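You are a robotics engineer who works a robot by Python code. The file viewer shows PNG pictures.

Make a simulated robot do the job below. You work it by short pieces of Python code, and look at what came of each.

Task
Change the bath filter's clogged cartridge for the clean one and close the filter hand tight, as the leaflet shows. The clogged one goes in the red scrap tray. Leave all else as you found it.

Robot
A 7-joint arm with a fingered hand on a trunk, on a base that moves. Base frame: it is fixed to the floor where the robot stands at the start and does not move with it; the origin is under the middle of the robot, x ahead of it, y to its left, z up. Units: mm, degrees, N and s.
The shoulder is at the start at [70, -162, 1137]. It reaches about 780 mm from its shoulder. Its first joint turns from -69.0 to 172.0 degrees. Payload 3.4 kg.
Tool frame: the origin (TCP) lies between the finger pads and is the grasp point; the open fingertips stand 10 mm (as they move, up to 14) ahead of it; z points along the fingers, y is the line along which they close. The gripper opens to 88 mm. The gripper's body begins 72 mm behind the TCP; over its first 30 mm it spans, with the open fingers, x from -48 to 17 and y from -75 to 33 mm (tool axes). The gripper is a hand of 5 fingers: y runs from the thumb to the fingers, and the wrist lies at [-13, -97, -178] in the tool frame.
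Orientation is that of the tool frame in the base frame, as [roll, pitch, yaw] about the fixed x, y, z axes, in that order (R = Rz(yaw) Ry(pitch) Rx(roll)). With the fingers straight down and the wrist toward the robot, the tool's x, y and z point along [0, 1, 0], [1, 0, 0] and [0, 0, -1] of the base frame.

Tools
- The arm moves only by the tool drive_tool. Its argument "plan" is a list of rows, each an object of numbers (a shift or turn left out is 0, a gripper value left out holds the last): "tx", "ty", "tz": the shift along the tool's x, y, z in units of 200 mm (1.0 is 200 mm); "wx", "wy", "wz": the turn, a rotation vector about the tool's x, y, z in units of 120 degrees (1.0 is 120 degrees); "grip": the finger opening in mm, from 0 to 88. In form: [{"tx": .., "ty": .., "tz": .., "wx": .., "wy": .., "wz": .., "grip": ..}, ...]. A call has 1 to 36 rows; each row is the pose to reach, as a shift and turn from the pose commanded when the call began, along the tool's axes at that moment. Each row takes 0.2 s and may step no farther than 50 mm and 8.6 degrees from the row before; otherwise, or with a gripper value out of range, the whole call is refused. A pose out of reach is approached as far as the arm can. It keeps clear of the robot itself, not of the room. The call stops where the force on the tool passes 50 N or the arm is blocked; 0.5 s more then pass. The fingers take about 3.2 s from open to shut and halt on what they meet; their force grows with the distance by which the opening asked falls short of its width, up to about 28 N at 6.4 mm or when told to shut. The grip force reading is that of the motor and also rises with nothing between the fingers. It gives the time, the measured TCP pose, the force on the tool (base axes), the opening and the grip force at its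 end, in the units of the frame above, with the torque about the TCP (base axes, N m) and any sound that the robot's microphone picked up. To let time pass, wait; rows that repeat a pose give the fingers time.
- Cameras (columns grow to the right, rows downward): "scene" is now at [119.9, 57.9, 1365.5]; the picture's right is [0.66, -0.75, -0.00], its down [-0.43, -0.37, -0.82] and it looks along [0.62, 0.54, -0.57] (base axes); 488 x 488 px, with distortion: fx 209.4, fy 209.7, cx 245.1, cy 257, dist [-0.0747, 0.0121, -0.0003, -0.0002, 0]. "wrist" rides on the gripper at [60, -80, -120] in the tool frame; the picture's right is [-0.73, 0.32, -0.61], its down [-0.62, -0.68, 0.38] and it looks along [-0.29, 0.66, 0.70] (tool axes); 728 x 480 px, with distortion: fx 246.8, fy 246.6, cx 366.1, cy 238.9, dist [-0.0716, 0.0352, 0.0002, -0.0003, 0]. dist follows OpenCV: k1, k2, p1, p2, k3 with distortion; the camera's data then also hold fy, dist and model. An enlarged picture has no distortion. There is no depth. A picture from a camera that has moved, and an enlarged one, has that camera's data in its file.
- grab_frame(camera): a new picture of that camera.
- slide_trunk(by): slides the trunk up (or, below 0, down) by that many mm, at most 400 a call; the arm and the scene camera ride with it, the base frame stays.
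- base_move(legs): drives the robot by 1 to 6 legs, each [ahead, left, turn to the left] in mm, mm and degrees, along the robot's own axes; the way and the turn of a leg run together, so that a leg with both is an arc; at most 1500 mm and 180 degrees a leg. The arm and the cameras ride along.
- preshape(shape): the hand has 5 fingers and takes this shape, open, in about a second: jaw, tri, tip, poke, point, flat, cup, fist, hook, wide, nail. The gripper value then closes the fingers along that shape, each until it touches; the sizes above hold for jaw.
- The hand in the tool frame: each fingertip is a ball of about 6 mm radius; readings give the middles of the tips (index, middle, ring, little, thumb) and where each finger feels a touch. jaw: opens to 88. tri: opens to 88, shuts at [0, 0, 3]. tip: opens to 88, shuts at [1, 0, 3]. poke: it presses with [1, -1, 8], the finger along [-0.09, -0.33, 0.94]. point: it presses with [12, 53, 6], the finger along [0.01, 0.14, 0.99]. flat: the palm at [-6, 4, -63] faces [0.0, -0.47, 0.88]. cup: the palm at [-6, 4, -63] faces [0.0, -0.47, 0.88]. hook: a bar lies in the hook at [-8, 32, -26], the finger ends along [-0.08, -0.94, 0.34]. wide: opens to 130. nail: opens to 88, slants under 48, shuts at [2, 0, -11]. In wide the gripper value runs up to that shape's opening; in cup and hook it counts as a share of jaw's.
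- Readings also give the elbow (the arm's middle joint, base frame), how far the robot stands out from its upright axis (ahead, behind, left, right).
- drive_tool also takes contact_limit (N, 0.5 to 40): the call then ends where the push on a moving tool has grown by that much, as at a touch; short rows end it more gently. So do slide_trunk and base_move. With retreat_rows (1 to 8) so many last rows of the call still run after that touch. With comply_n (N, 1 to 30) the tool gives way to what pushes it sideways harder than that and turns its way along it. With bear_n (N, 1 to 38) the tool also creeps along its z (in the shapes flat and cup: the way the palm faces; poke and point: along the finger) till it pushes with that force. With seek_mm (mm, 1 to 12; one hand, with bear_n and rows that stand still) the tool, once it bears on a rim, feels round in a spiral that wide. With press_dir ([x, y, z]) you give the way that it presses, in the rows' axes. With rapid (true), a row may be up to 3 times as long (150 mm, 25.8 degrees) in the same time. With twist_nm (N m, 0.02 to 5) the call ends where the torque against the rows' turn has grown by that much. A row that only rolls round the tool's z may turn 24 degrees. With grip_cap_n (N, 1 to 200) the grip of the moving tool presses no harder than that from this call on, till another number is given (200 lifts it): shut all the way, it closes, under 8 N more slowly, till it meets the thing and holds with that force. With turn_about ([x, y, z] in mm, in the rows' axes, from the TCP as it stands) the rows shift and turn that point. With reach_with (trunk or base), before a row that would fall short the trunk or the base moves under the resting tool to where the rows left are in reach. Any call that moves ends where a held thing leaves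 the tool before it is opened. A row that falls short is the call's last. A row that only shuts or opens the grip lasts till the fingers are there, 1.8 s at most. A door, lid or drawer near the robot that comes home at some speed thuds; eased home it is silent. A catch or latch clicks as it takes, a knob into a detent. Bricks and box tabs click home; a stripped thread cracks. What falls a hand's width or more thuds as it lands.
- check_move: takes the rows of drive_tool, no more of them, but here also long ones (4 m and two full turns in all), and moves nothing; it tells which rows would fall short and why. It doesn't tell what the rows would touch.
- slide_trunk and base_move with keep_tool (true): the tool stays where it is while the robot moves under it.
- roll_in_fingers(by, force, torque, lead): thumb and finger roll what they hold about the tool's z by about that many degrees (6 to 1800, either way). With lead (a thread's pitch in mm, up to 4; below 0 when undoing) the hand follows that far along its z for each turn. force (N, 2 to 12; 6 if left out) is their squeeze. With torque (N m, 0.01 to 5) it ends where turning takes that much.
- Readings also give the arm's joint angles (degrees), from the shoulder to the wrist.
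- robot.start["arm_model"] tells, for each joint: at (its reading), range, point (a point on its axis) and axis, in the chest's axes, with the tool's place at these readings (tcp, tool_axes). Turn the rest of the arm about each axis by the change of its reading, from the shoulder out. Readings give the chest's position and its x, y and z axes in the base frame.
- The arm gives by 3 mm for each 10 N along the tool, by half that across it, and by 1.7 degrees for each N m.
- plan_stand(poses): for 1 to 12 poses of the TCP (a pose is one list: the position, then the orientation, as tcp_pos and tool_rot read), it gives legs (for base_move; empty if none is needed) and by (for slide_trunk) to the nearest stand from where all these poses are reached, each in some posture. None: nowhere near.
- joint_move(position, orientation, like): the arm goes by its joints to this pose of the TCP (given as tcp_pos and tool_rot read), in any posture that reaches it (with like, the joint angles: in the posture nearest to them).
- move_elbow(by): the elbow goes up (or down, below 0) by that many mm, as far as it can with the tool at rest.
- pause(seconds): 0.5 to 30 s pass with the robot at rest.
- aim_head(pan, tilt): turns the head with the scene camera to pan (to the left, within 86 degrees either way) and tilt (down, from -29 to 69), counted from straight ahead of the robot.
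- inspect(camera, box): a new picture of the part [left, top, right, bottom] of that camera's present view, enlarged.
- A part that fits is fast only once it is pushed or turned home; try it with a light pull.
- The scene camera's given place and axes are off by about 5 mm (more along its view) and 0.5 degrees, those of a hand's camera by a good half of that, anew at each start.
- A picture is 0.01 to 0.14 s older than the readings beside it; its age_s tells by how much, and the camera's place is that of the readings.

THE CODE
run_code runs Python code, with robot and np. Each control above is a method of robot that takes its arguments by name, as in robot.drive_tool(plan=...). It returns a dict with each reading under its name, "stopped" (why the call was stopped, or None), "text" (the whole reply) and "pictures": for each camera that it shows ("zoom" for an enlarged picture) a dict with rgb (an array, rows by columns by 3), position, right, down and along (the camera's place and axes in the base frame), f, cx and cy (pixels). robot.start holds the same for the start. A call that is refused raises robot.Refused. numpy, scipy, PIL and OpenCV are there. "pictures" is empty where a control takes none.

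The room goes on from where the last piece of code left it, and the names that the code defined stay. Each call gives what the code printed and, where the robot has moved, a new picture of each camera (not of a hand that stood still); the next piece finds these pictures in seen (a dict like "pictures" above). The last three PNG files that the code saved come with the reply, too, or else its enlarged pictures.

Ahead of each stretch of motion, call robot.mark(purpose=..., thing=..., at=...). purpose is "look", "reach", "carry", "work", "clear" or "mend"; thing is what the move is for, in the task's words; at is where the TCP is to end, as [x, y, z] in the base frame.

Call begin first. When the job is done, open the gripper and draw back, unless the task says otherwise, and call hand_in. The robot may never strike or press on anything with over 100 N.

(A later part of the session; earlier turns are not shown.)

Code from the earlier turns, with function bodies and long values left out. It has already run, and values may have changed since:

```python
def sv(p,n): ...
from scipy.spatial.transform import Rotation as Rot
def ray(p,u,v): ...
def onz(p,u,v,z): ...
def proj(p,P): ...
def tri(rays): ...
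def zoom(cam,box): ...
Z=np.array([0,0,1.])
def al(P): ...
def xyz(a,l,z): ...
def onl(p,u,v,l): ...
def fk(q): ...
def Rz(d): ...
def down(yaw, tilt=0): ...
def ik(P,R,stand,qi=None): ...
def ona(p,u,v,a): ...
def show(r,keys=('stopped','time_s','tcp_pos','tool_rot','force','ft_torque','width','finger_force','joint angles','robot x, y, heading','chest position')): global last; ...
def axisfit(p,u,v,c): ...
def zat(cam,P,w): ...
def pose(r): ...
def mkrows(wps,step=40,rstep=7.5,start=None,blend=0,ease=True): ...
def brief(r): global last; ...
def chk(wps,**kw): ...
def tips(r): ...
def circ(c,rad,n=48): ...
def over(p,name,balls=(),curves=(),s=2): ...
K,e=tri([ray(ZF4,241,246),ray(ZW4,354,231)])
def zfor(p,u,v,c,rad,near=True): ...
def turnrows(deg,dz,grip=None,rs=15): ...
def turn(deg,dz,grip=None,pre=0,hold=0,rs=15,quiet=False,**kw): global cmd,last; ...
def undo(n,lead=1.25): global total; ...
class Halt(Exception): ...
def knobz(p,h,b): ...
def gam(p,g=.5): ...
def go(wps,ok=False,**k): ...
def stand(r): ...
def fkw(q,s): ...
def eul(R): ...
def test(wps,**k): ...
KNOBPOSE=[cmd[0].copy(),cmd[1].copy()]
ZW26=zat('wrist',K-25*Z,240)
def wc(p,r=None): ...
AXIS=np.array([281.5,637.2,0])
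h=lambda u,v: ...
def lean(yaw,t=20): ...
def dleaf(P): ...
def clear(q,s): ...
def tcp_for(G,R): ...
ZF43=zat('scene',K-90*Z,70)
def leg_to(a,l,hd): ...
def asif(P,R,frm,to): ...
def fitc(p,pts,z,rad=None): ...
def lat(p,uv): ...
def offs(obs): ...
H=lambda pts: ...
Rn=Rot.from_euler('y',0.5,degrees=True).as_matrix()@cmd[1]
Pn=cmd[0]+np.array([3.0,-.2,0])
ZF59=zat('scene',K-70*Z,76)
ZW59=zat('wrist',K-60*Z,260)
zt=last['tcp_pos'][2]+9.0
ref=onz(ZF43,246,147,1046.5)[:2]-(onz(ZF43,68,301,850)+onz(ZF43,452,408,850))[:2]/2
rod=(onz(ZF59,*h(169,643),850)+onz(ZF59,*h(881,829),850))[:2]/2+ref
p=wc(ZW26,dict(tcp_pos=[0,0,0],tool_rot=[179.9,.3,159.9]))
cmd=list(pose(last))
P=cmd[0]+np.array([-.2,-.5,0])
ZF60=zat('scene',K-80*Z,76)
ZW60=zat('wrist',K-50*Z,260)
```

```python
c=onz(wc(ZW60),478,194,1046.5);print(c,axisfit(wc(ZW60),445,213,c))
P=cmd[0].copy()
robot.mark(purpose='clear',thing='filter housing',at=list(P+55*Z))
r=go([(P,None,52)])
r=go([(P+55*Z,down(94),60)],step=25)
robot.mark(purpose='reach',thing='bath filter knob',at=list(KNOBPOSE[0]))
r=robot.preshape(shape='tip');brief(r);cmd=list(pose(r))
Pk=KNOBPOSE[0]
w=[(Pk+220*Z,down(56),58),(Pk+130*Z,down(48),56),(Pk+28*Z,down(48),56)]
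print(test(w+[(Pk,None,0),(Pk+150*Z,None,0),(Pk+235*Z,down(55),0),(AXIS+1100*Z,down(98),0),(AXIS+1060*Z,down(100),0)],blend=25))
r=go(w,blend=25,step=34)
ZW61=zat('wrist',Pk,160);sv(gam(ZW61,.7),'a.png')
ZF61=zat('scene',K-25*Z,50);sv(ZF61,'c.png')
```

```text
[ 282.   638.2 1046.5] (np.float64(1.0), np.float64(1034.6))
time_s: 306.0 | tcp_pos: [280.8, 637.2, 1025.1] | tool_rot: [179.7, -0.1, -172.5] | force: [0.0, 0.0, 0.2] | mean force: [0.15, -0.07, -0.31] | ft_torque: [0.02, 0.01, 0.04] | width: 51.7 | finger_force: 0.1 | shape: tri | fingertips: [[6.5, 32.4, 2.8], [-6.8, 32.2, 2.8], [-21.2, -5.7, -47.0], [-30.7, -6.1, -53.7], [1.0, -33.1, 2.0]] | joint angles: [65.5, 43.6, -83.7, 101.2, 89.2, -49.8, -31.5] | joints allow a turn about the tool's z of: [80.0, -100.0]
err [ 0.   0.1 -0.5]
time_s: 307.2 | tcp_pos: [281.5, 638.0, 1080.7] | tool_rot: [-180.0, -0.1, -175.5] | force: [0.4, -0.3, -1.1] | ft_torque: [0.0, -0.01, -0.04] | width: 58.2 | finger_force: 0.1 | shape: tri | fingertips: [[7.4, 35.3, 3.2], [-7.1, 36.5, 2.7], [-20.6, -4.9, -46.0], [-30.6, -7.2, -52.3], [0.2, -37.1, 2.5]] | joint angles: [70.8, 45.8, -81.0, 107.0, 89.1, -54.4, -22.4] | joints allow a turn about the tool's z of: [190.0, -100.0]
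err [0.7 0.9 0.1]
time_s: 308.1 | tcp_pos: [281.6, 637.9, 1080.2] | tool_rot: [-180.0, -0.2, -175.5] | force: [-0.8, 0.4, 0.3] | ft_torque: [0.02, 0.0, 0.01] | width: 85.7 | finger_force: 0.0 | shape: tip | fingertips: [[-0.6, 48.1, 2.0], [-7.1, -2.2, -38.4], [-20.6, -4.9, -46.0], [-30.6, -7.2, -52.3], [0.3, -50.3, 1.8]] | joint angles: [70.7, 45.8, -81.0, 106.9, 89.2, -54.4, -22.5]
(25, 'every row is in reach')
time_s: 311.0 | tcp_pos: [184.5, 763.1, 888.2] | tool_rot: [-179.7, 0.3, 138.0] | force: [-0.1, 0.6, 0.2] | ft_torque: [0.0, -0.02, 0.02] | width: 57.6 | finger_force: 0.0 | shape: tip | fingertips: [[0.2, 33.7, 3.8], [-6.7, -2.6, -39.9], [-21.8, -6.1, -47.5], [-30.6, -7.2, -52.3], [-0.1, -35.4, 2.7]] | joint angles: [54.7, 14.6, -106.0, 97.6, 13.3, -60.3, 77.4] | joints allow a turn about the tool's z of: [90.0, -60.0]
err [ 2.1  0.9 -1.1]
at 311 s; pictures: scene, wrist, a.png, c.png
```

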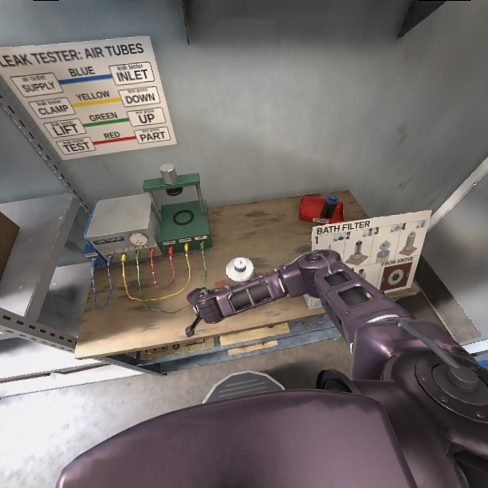

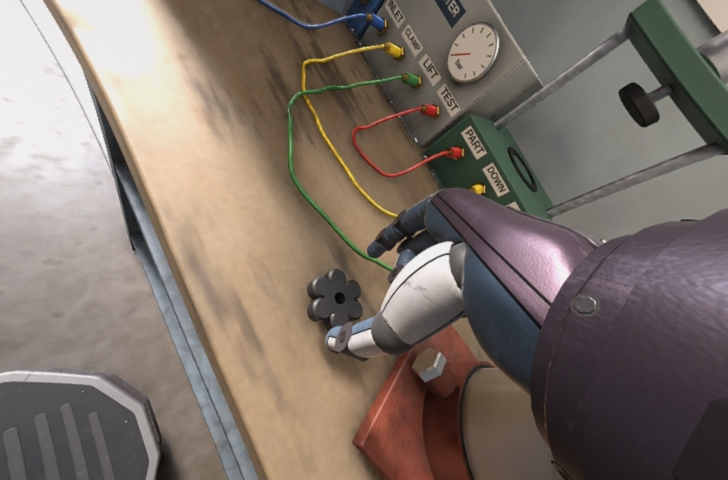

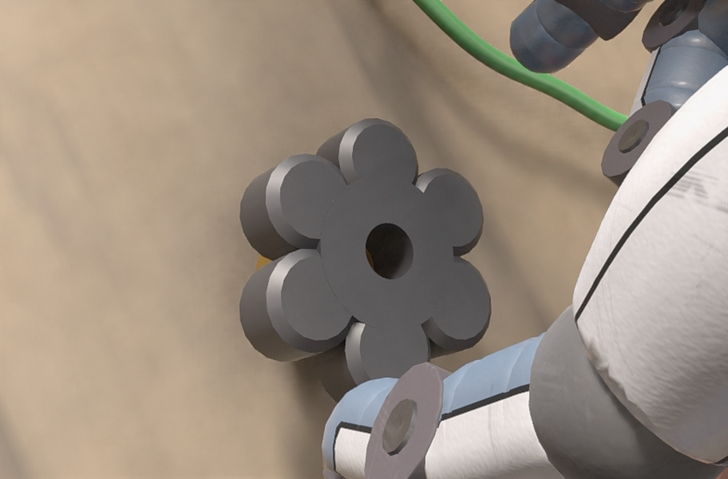

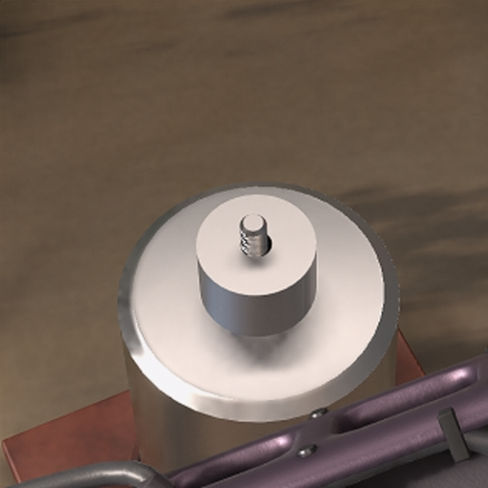

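```python
p=wc(ZW61)
for z in (860,862,864):
    c=onz(p,389.5,251,z);print(c,[round(float(np.linalg.norm(onz(p,u,v,z)-c)),1) for u,v in [(378,118),(476,188),(484,326),(273,175),(273,325)]])
c=onz(p,389.5,251,862)
ang=[np.degrees(np.arctan2(*(onz(p,u,v,862)-c)[1::-1]))%60 for u,v in [(346,183),(418,189),(455,253),(425,322),(356,320),(320,245)]];print(ang)
cmd=list(pose(last));c[2]=0
r=go([(c+868*Z,down(np.mean(ang)),50),(c+859*Z,None,50)],step=8,contact_limit=3)
r=go([(cmd[0],None,0)],hold=3,grip_cap_n=12)
ZW62=zat('wrist',cmd[0],160);sv(gam(ZW62,.6),'a.png');r62=last
```

```text
[184.8 760.9 860. ] [21.8, 21.4, 20.8, 22.6, 23.1]
[183.4 760.6 862. ] [21.5, 21.1, 20.5, 22.3, 22.8]
[182.1 760.4 864. ] [21.2, 20.9, 20.2, 22.0, 22.5]
[np.float64(54.85302477509454), np.float64(48.59710551033535), np.float64(49.95807362248535), np.float64(47.722822332152205), np.float64(47.37401042072895), np.float64(47.24586046065801)]
time_s: 312.6 | tcp_pos: [182.7, 761.6, 861.5] | tool_rot: [179.7, 0.2, 138.9] | force: [-0.1, -0.1, -0.5] | ft_torque: [0.0, 0.01, 0.02] | width: 52.8 | finger_force: 0.1 | shape: tip | fingertips: [[0.7, 30.9, 3.2], [-6.7, -2.6, -39.9], [-21.8, -6.1, -47.5], [-30.6, -7.2, -52.3], [0.4, -31.8, 2.8]] | joint angles: [51.3, 14.0, -106.5, 92.5, 9.5, -55.9, 77.5] | joints allow a turn about the tool's z of: [30.0, -60.0]
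err [-0.7  1.   2.5]
time_s: 314.8 | tcp_pos: [182.7, 761.5, 861.4] | tool_rot: [179.7, 0.2, 138.9] | force: [-0.5, 0.8, 0.2] | mean force: [-0.04, -0.05, 0.24] | ft_torque: [-0.03, 0.01, 0.02] | width: 28.8 | finger_force: 12.0 | shape: tip | fingertips: [[-0.6, 20.2, 2.6], [-7.2, -3.0, -47.9], [-21.6, -6.3, -53.0], [-30.1, -7.0, -57.8], [-1.1, -21.7, 1.5]] | touch: [[0.0, 18.1, 3.0], -, -, -, [-0.5, -19.1, 2.7]] | joint angles: [51.3, 14.0, -106.5, 92.5, 9.5, -55.9, 77.5] | joints allow a turn about the tool's z of: [30.0, -60.0]
err [-0.7  0.9  2.4]
at 315 s; pictures: scene, wrist, a.png
```

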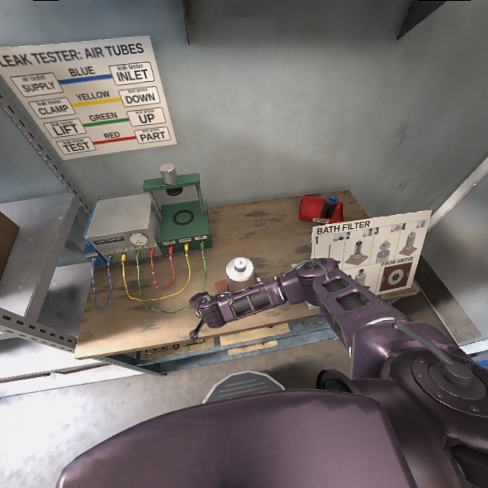

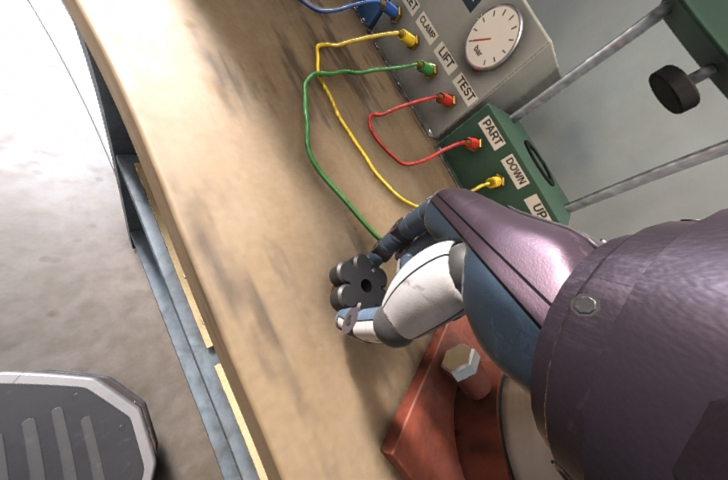

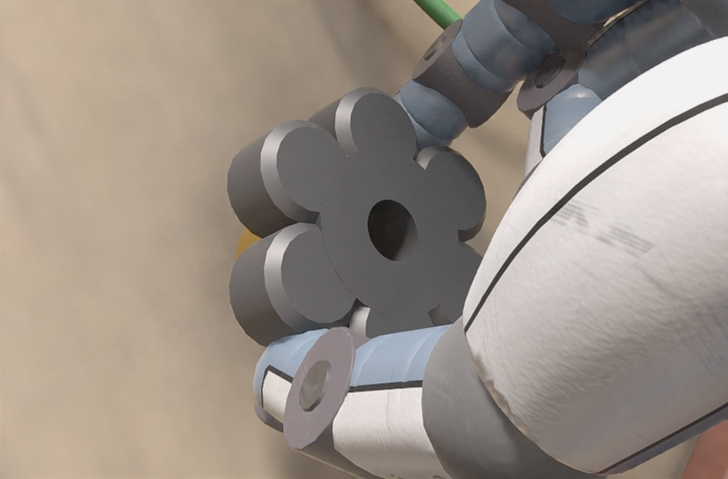

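```python
cmd=list(pose(last));Rk=down(102);Pa=np.array([280.9,636.8,0])
robot.mark(purpose='carry',thing='bath filter knob',at=[281,637,1062])
P=cmd[0].copy()
r=go([(P+150*Z,None,0),(P+235*Z,down(56),0),(Pa+1100*Z,down(98),0),(Pa+1076*Z,Rk,0)],blend=20,step=28)
ZF63=zat('scene',K-10*Z,44);over(gam(ZF63,.7),'a.png')
ZW63=zat('wrist',K-5*Z,170);over(gam(ZW63,.6),'b.png');r63=last
```

```text
time_s: 318.5 | tcp_pos: [283.6, 634.7, 1074.0] | tool_rot: [179.7, 0.0, -167.9] | force: [-0.3, -0.2, 0.1] | ft_torque: [-0.01, 0.04, 0.05] | width: 28.9 | finger_force: 12.4 | shape: tip | fingertips: [[-0.6, 20.2, 2.6], [-6.5, -2.7, -48.7], [-21.3, -3.9, -55.4], [-30.7, -3.8, -58.5], [-1.1, -21.7, 1.5]] | touch: [[0.3, 18.3, 3.8], -, -, -, [0.1, -18.6, 2.0]] | joint angles: [86.6, 44.2, -104.4, 102.9, 107.0, -42.2, -39.1] | joints allow a turn about the tool's z of: [20.0, -90.0]
err [ 2.7 -2.1 -2. ]
at 318 s; pictures: scene, wrist, a.png, b.png
```

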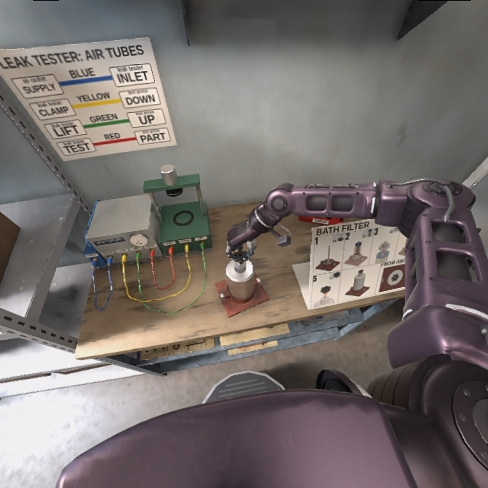

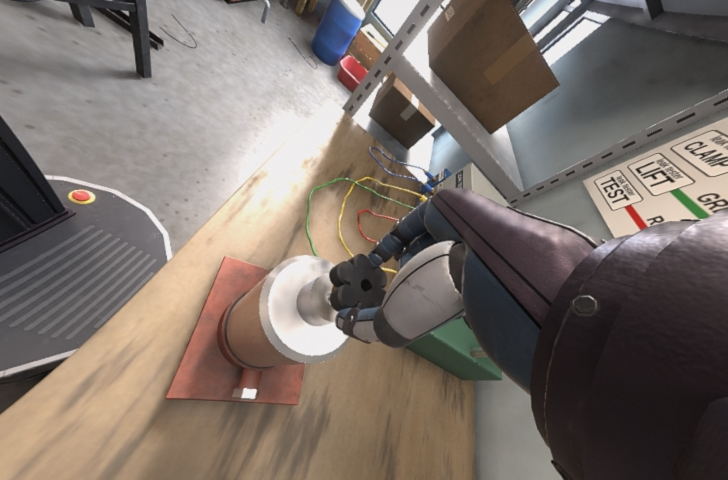

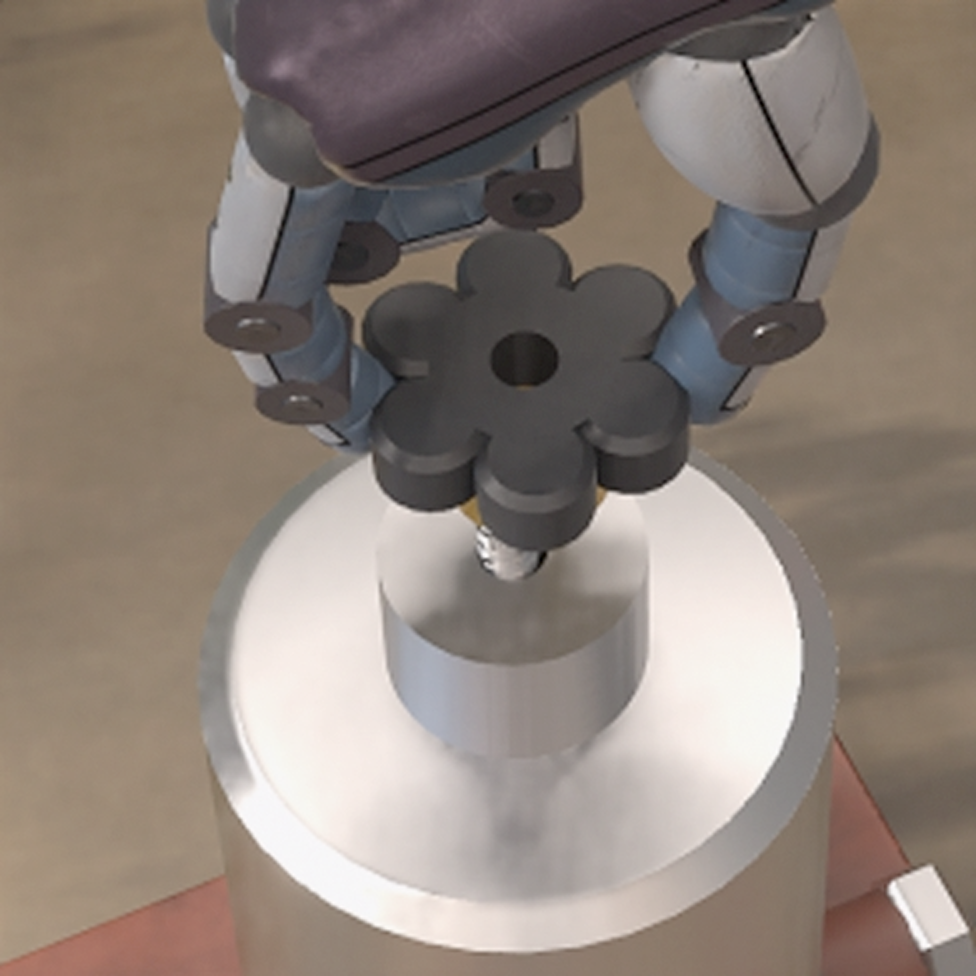

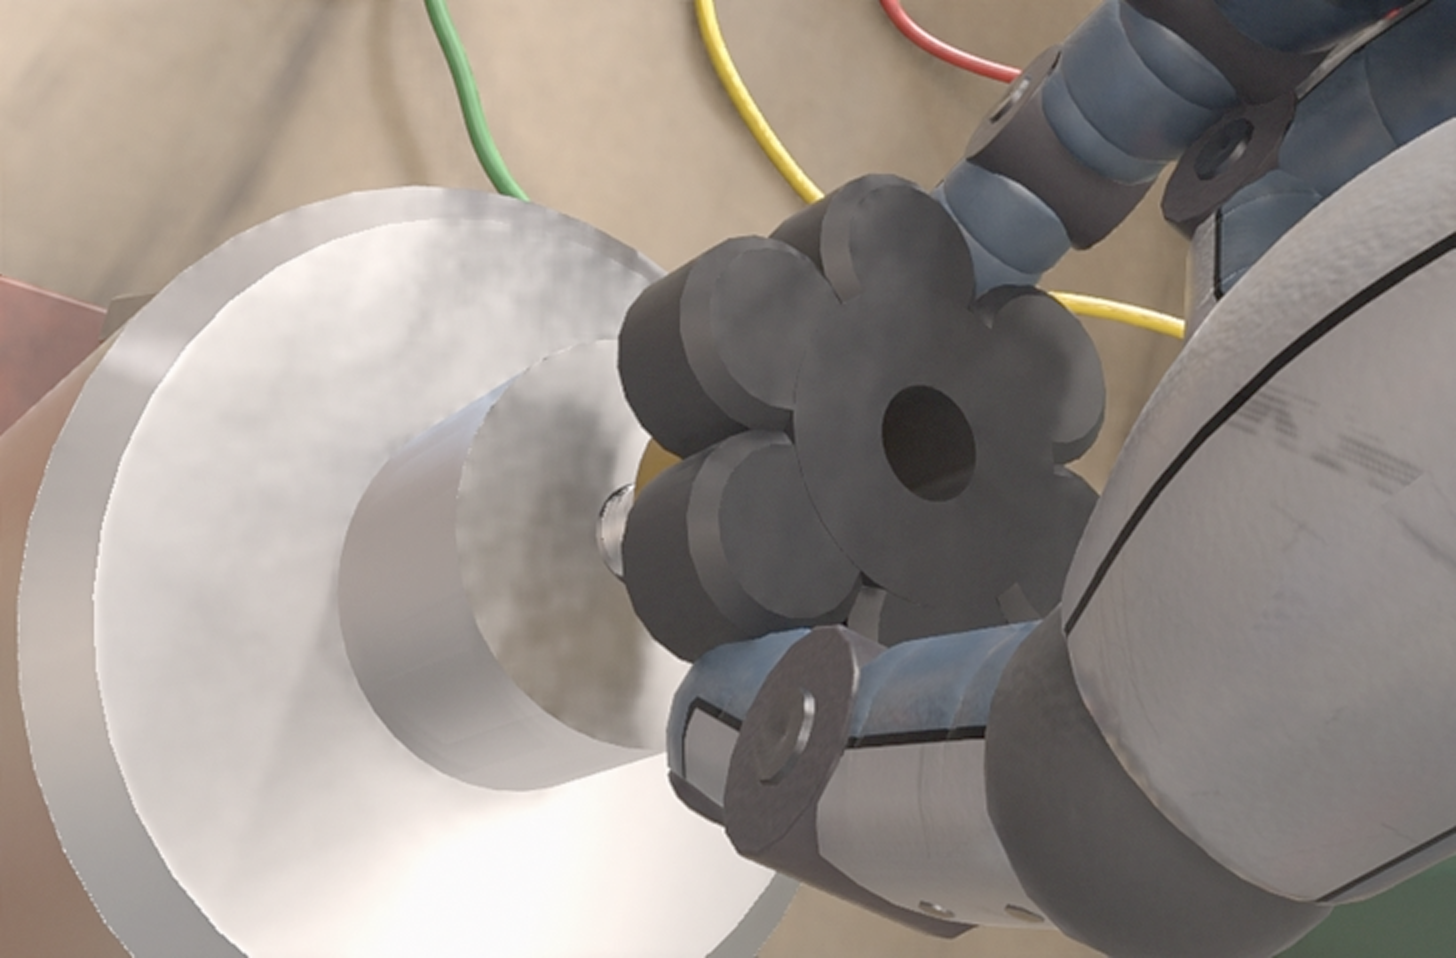

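```python
rb=offs([(ZW60,(478,194),[(445,213)]),(ZF61,(253,222),[(256.5,244.5)])]);print('rod-boss',rb)
bw=fitc(ZW63,H([(610,339),(515,378),(468,450),(456,525),(480,630),(555,718),(645,748)]),1034.5);print(bw)
bs=fitc(ZF63,H([(377,555),(400,615),(450,651),(515,663),(590,643),(638,592),(649,545)]),1034.5);print(bs)
uw=proj(ZW63,np.r_[bw[0][:2],1034.5])[0];us=proj(ZF63,np.r_[bs[0][:2],1034.5])[0]
d=offs([(ZW63,h(929,443),[uw]),(ZF63,h(524.5,360),[us])]);print('knob-boss',d)
for z in (1074,1076):print(onz(ZW63,*h(929,443),z)[:2]-bw[0][:2],onz(ZF63,*h(524.5,360),z)[:2]-bs[0][:2])
print(robot.check_move(plan=turnrows(-120,-12))['text'])
```

```text
-1.37 1048.9 [-2.34] [1037.3]
-3.01 1047.5 [-3.8] [1035.4]
rod-boss [-0.7  0.7]
(array([283.7, 638.3,  17.8]), np.float64(0.040367144404211075))
(array([283.3, 633.6,  17.9]), np.float64(0.08029858920212263))
-3.77 1076.2 [-1.54] [1037.4]
-6.13 1078.5 [-3.78] [1036.4]
knob-boss [ 1.5 -2.1]
[ 2.1 -0.8] [ 2.3 -2. ]
[ 1.4 -2.4] [ 0.9 -2.2]
every row is in reach
fingertips at the last pose, as now bent (base frame): [[301.0, 629.0, 1059.0], [278.0, 629.0, 1111.0], [271.0, 616.0, 1117.0], [268.0, 607.0, 1121.0], [261.0, 642.0, 1060.0]]
at 318 s; pictures: scene, wrist
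```

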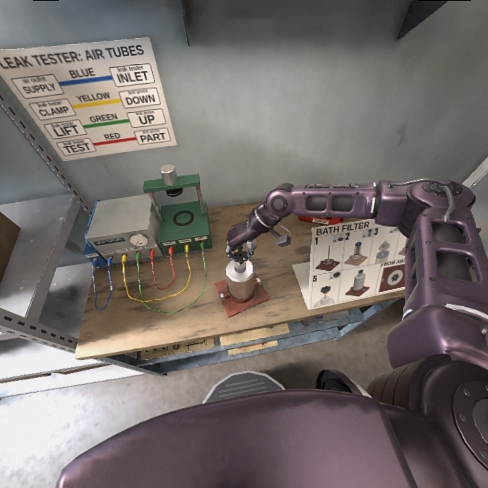

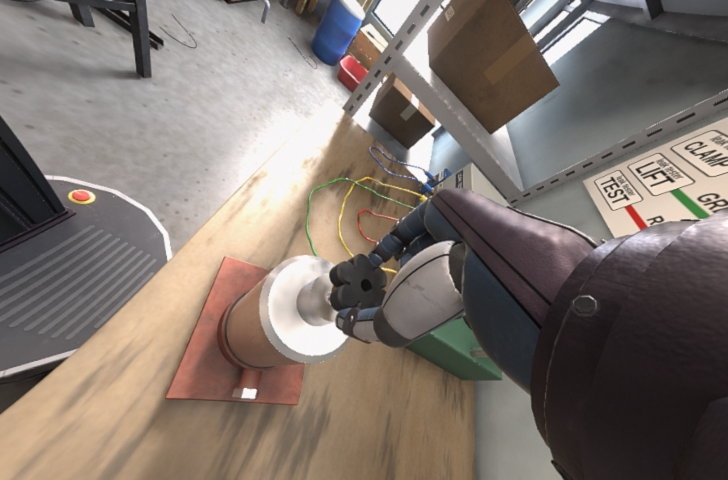

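```python
cmd=list(pose(last))
r=go([(cmd[0]+np.array([-1.9,2.6,-2.5]),None,0)],step=3)
ZF64=zat('scene',K-10*Z,44);over(gam(ZF64,.7),'a.png')
ZW64=zat('wrist',K-5*Z,170);over(gam(ZW64,.6),'b.png')
```

```text
time_s: 319.3 | tcp_pos: [280.0, 637.8, 1071.9] | tool_rot: [179.7, 0.0, -167.9] | force: [0.3, 0.0, -1.2] | ft_torque: [0.03, 0.0, -0.04] | width: 28.9 | finger_force: 10.9 | shape: tip | fingertips: [[-0.6, 20.2, 2.6], [-6.5, -2.7, -48.7], [-21.3, -3.9, -55.4], [-30.7, -3.8, -58.5], [-1.1, -21.7, 1.5]] | touch: [[0.3, 17.8, 4.0], -, -, -, [-0.5, -19.0, 2.7]] | joint angles: [86.5, 43.7, -104.7, 103.2, 106.1, -41.8, -37.8] | joints allow a turn about the tool's z of: [10.0, -90.0]
err [-1.7  0.5  0.4]
at 319 s; pictures: scene, wrist, a.png, b.png
```

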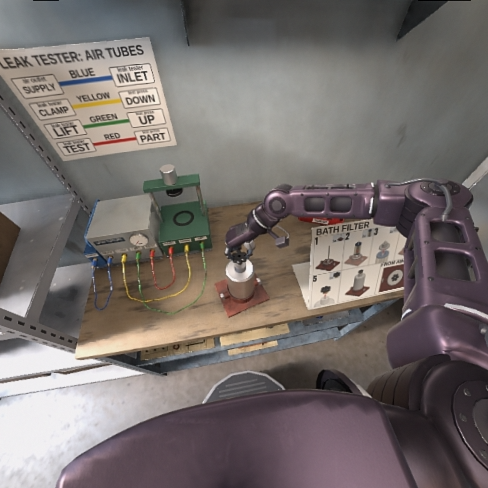

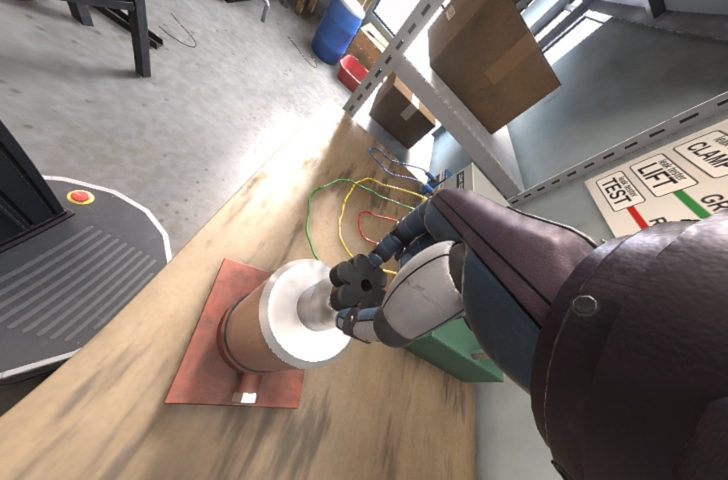

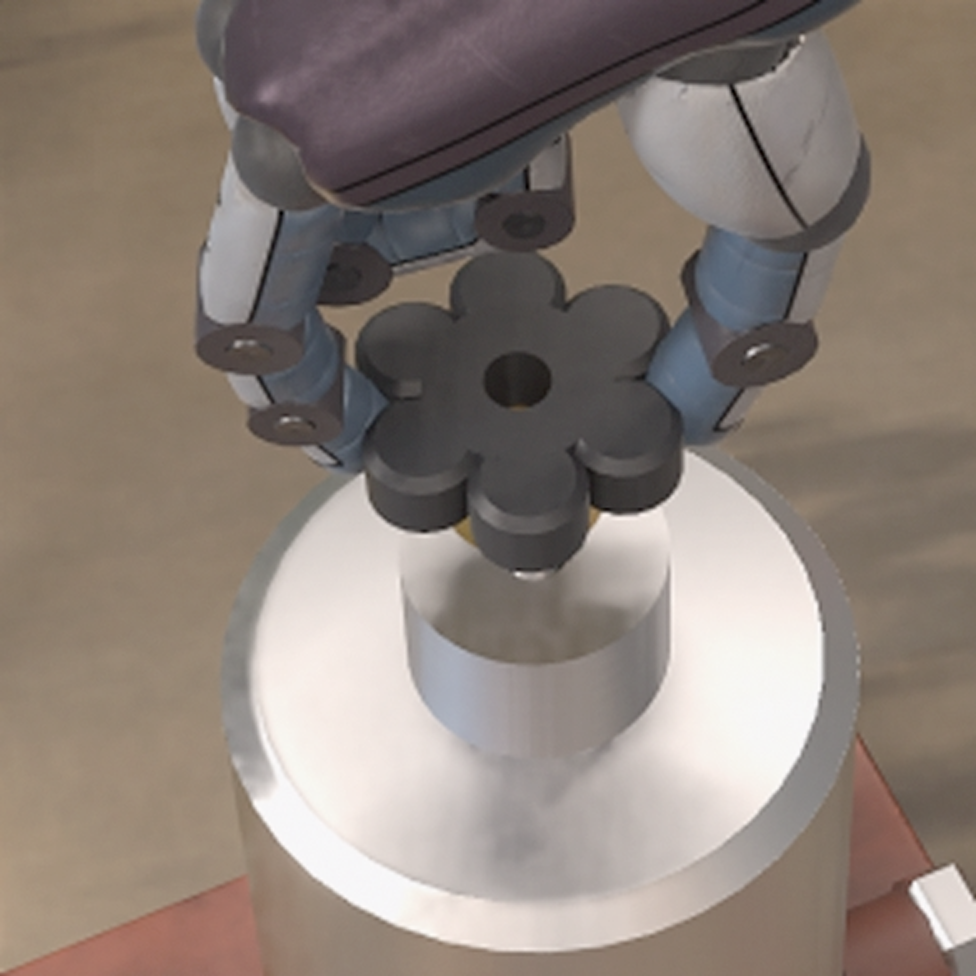

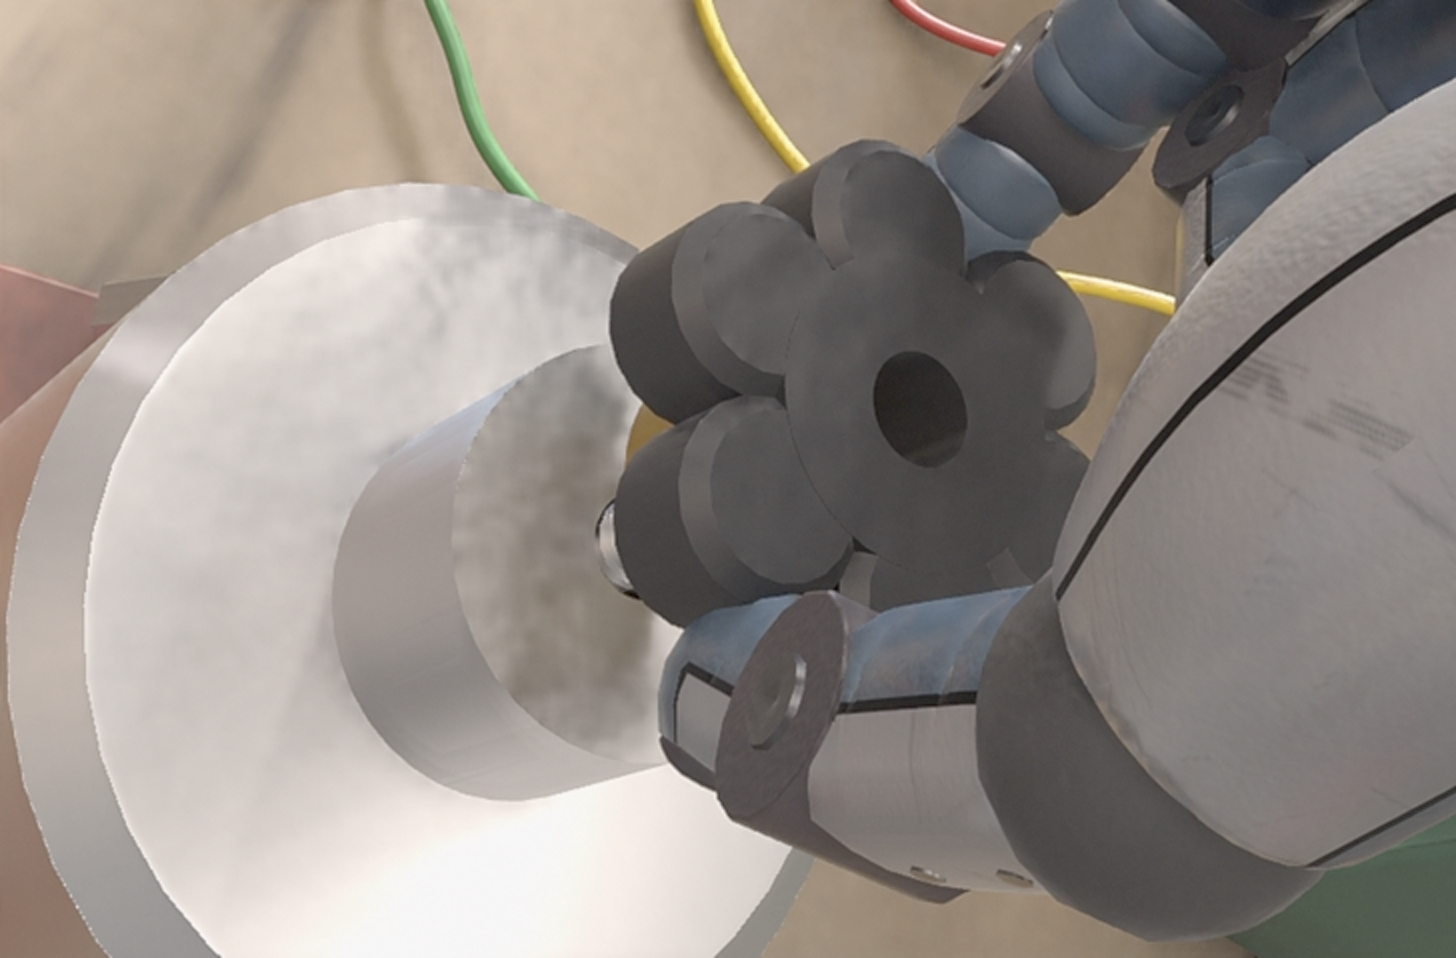

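```python
bw=fitc(ZW64,H([(605,344),(515,382),(466,455),(452,535),(478,645),(552,732),(640,764)]),1034.5);print(bw)
bs=fitc(ZF64,H([(399,555),(422,615),(472,651),(537,663),(612,643),(660,592),(671,545)]),1034.5);print(bs)
uw=proj(ZW64,np.r_[bw[0][:2],1034.5])[0];us=proj(ZF64,np.r_[bs[0][:2],1034.5])[0]
d=offs([(ZW64,h(920.5,409),[uw]),(ZF64,h(518,380.5),[us])])-np.array([-.4,.5]);print('knob-rod',d);assert np.linalg.norm(d)<2.5
P=cmd[0]-np.r_[d,0]*0.7
r=go([(P-1*Z,None,0),(P-14*Z,None,0)],step=1.2,contact_limit=3,ok=True)
ZF65=zat('scene',K-10*Z,44);over(gam(ZF65,.7),'a.png')
ZW65=zat('wrist',K,240);sv(gam(ZW65,.6),'b.png')
```

```text
(array([284.8, 637.3,  18. ]), np.float64(0.07231141429294752))
(array([283.1, 633.5,  17.9]), np.float64(0.08052319765325322))
-1.36 1076.9 [-2.87] [1036.8]
-2.6 1074.2 [-3.91] [1036.0]
knob-rod [-0.7  0.6]
time_s: 322.4 | tcp_pos: [281.4, 636.0, 1059.4] | tool_rot: [179.7, 0.0, -167.9] | force: [-0.9, -0.2, 0.7] | ft_torque: [0.01, -0.02, -0.06] | width: 28.5 | finger_force: 11.7 | shape: tip | fingertips: [[-0.6, 20.2, 2.6], [-6.5, -2.7, -48.7], [-21.3, -3.9, -55.4], [-30.7, -3.8, -58.5], [-1.1, -21.7, 1.5]] | touch: [[-0.3, 18.5, 2.2], -, -, -, [0.6, -19.5, 2.5]] | joint angles: [84.9, 43.3, -104.7, 102.2, 105.6, -41.0, -38.8] | joints allow a turn about the tool's z of: [10.0, -100.0] | stopped in row 13: the force on the tool changed by as much as was asked; the commanded pose now lies on the row's line, as far along as the tool got
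resync; stopped: stopped in row 13: the force on the tool changed by as much as was asked; the commanded pose now lies on the row's line, as far along as the tool got [-0.8 -0.9  1.9]
at 322 s; pictures: scene, wrist, a.png, b.png
```

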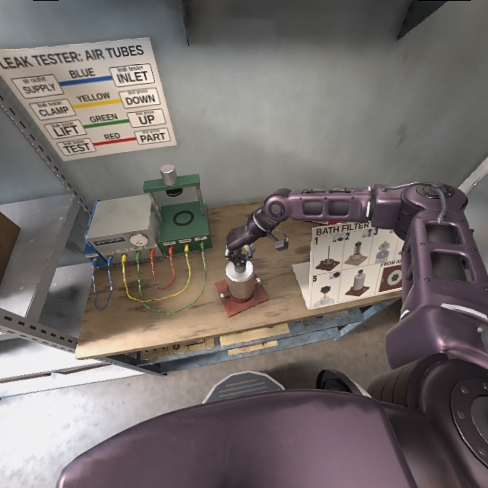

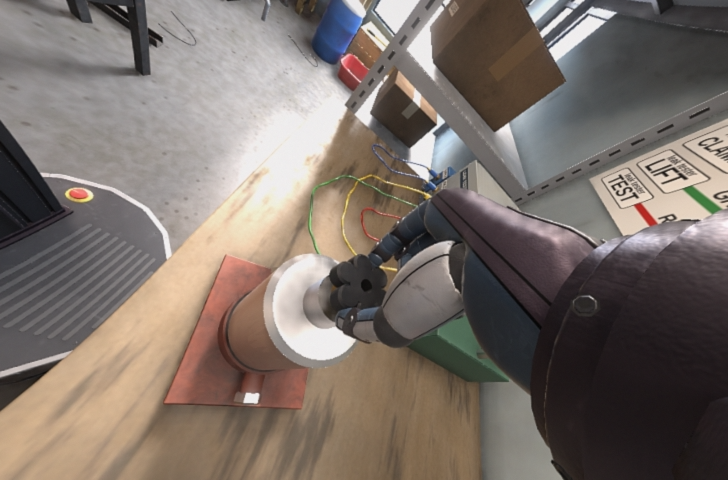

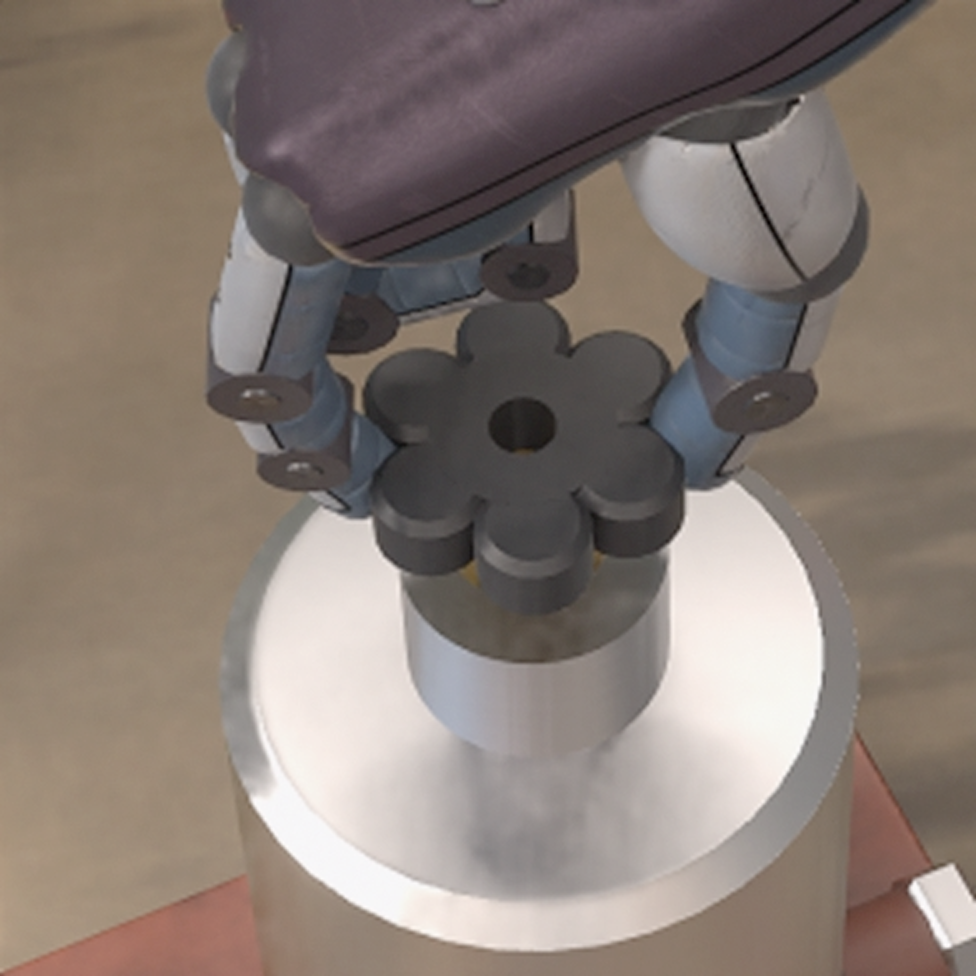

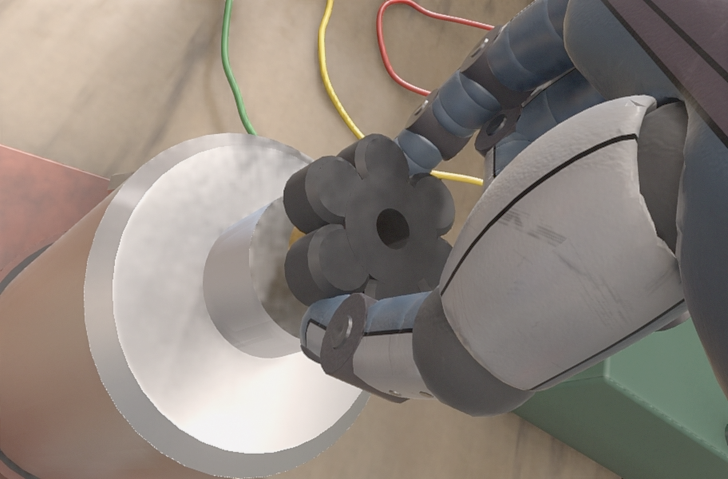

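```python
print(knobz(ZW65,(393,229),(250,255)))
robot.mark(purpose='work',thing='bath filter knob',at=[281,637,1056])
def okturn(deg):
    t=robot.check_move(plan=turnrows(deg,0))['text']
    if not t.startswith('every'):raise Halt(t)
okturn(-120);r=turn(-120,-1.2,grip=0,hold=2,rs=10,twist_nm=0.2);done=120
def doup(n,tw=0.2):
    global done
    for i in range(n):
        okturn(179.9);r=turn(179.9,0.5,grip=54,pre=1,rs=18)
        if r['stopped']:return
        okturn(-179.9);r=turn(-179.9,-0.625-0.5,grip=0,pre=1,hold=2,rs=12,twist_nm=tw);print(r.get('touch'),r['fingertips'][0],r['fingertips'][4])
        if r['stopped'] or r['width']>33:return
        done+=180
if not r['stopped']:doup(2)
print(done)
ZW66=zat('wrist',K,240);sv(gam(ZW66,.6),'b.png')
```

```text
(array([ 283.6,  639.5, 1034.5]), (np.float64(0.1), np.float64(1063.7)))
t 325.4 [281.7, 635.7, 1059.0] yaw -17.5 F [2.12, -0.33, 0.97] T [-0.04, -0.06, 0.05] w 28.0 12.3 None []
t 330.3 [280.4, 637.0, 1059.4] yaw 162.0 F [0.5, 0.5, 0.3] T [0.0, -0.02, 0.04] w 55.9 0.1 None []
t 335.6 [281.1, 636.1, 1056.9] yaw -17.5 F [1.87, -1.8, 1.32] T [0.01, -0.03, 0.03] w 27.7 11.2 None []
[[-0.3, 17.9, 4.9], None, None, None, [1.1, -17.3, 2.1]] [0.1, 21.1, 4.5] [0.3, -21.7, 1.9]
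t 339.9 [280.3, 635.3, 1059.1] yaw 162.2 F [0.6, 0.4, 0.2] T [0.02, 0.03, 0.03] w 55.5 0.1 None []
t 345.2 [281.4, 637.3, 1057.6] yaw -17.8 F [0.45, -1.09, 0.34] T [-0.01, -0.04, 0.01] w 30.3 11.7 None []
[[-0.2, 17.5, 2.9], None, None, None, [0.8, -18.5, 2.0]] [-0.1, 20.7, 3.0] [0.7, -22.3, 2.1]
480
at 345 s; pictures: scene, wrist, b.png
```

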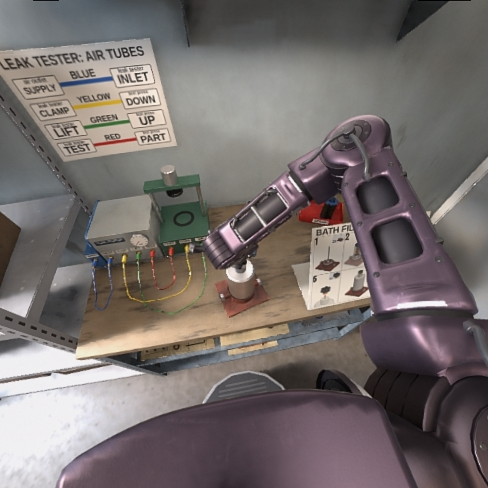

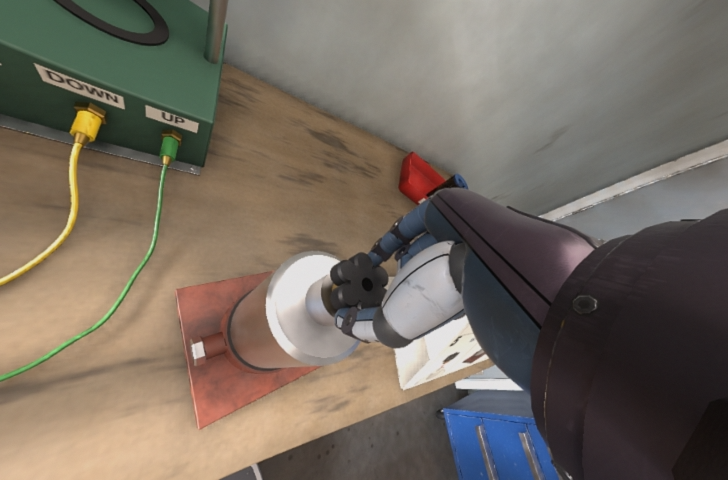

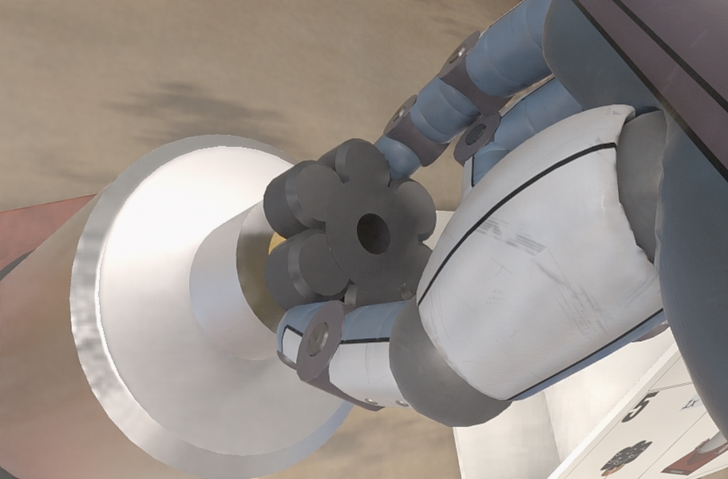

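```python
kz=knobz(ZW66,(374,234),(236,260));print(kz)
assert kz[1][1]<1063.2
doup(5)
print(done)
ZW67=zat('wrist',K,240);sv(gam(ZW67,.6),'b.png')
ZF67=zat('scene',K-10*Z,44);sv(gam(ZF67,.7),'a.png')
```

```text
(array([ 281. ,  635.4, 1034.5]), (np.float64(0.4), np.float64(1061.8)))
t 349.5 [279.9, 636.7, 1058.9] yaw 162.3 F [0.1, -0.5, -0.4] T [-0.01, 0.01, -0.01] w 56.6 0.0 None []
t 355.1 [281.4, 637.2, 1057.3] yaw -17.7 F [1.56, -0.64, 1.44] T [0.0, -0.03, 0.04] w 29.8 11.9 None []
[[-1.2, 17.8, 2.9], None, None, None, [1.0, -17.8, 2.1]] [-1.0, 21.3, 2.6] [-0.2, -21.8, 2.2]
t 359.4 [280.4, 634.6, 1056.2] yaw 162.3 F [0.3, -0.5, -0.1] T [0.0, 0.02, -0.01] w 53.8 0.0 None []
t 365.0 [281.8, 636.9, 1056.0] yaw -17.7 F [1.43, 0.29, 0.08] T [0.05, -0.02, 0.01] w 30.6 6.3 None []
[[-0.2, 18.4, 3.9], None, None, None, [0.8, -18.1, 2.2]] [0.3, 21.3, 4.3] [1.3, -23.5, 2.0]
t 369.3 [280.3, 637.3, 1056.3] yaw 162.0 F [-0.4, -0.2, 0.5] T [-0.01, -0.03, 0.02] w 54.2 0.1 None []
t 375.1 [280.9, 635.6, 1055.6] yaw -17.8 F [1.16, 0.01, 0.04] T [-0.04, 0.01, 0.02] w 30.7 11.8 None []
[[1.4, 18.2, 2.9], None, None, None, [1.0, -18.2, 2.7]] [0.5, 21.0, 3.0] [1.0, -22.5, 2.3]
t 379.7 [280.5, 637.0, 1056.4] yaw 162.1 F [-0.5, 0.0, -0.5] T [-0.02, 0.01, -0.03] w 54.2 0.0 None []
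t 385.1 [280.0, 636.1, 1056.8] yaw -17.8 F [2.85, -2.25, 2.31] T [-0.05, -0.07, 0.02] w 28.5 11.9 None []
[[0.4, 19.3, 4.7], None, None, None, [2.1, -17.4, 2.1]] [0.2, 22.0, 4.1] [2.1, -21.4, 2.7]
t 389.7 [279.5, 636.5, 1057.1] yaw 162.0 F [-0.9, 1.0, -0.5] T [0.01, 0.0, 0.0] w 54.4 0.1 None []
t 394.9 [280.6, 635.3, 1055.3] yaw -17.7 F [2.34, -2.0, 1.88] T [0.0, -0.02, 0.0] w 30.8 11.7 None []
[[0.3, 19.2, 2.5], None, None, None, [2.0, -18.2, 1.8]] [-1.5, 20.6, 2.5] [2.5, -22.2, 2.6]
1380
at 395 s; pictures: scene, wrist, b.png, a.png
```

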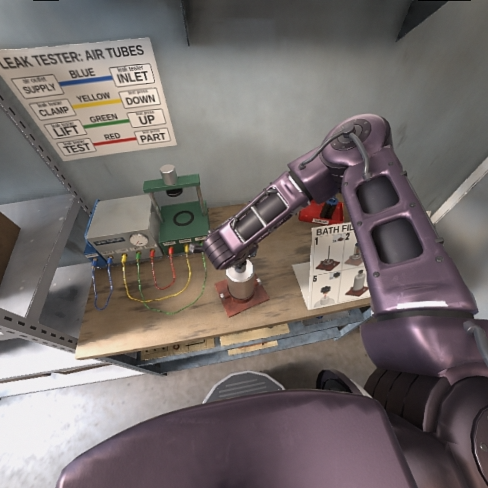

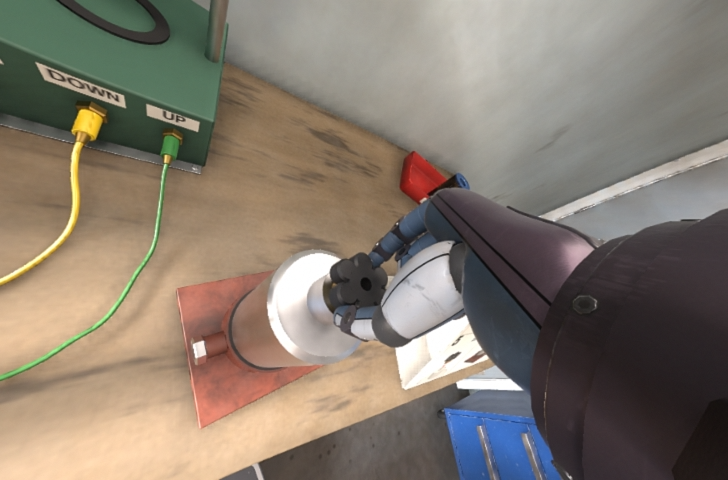

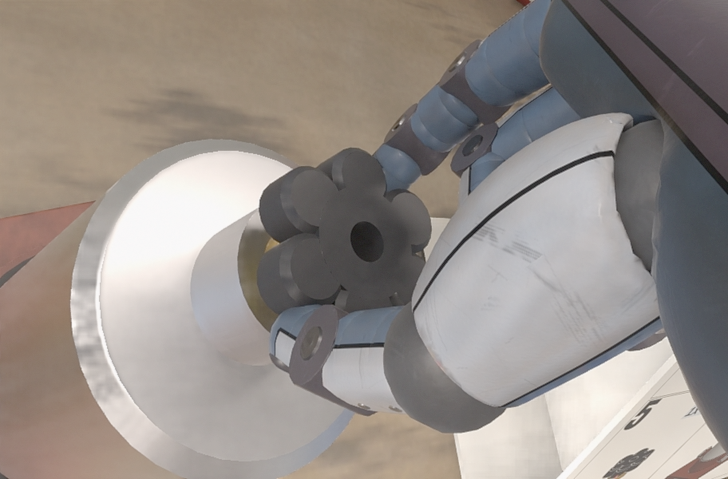

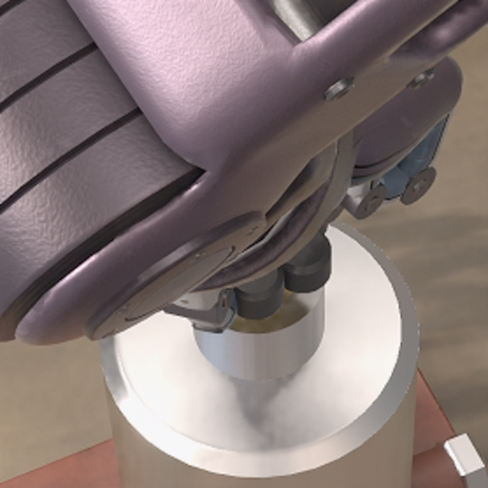

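```python
print(knobz(ZW67,(366,242),(237,266)))
okturn(179.9);r=turn(179.9,0.0,grip=54,pre=1,rs=18)
okturn(-160);r=turn(-160,-0.6,grip=0,pre=1,hold=2,rs=5,twist_nm=0.2,grip_cap_n=16);brief(r)
ZW68=zat('wrist',K,240);sv(gam(ZW68,.6),'b.png')
ZF68=zat('scene',K-10*Z,44);sv(gam(ZF68,.7),'a.png')
```

```text
(array([ 280.3,  634.4, 1034.5]), (np.float64(0.8), np.float64(1058.2)))
t 400.0 [280.7, 639.1, 1053.9] yaw 162.2 F [0.0, 1.1, 0.6] T [0.01, -0.02, -0.03] w 54.5 0.1 None []
t 407.5 [282.4, 637.2, 1054.1] yaw 48.9 F [2.6, -0.1, 1.0] T [0.02, -0.01, 0.19] w 28.8 15.8 stopped in row 25: the torque grew by the amount asked; the commanded pose is now the measured one []
time_s: 407.5 | tcp_pos: [282.4, 637.2, 1054.1] | tool_rot: [179.9, -0.4, 138.9] | force: [2.6, -0.1, 1.0] | ft_torque: [0.02, -0.01, 0.19] | width: 28.8 | finger_force: 15.8 | shape: tip | fingertips: [[2.0, 20.3, 2.9], [-7.1, -2.0, -48.7], [-20.7, -4.2, -54.9], [-30.4, -4.9, -58.8], [-0.8, -22.9, 1.5]] | touch: [[1.1, 16.6, 3.2], -, -, -, [1.6, -19.4, 2.4]] | joint angles: [88.0, 42.9, -112.8, 121.0, 39.6, -49.4, 67.1] | joints allow a turn about the tool's z of: [140.0, -30.0] | stopped in row 25: the torque grew by the amount asked; the commanded pose is now the measured one
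at 408 s; pictures: scene, wrist, b.png, a.png
```

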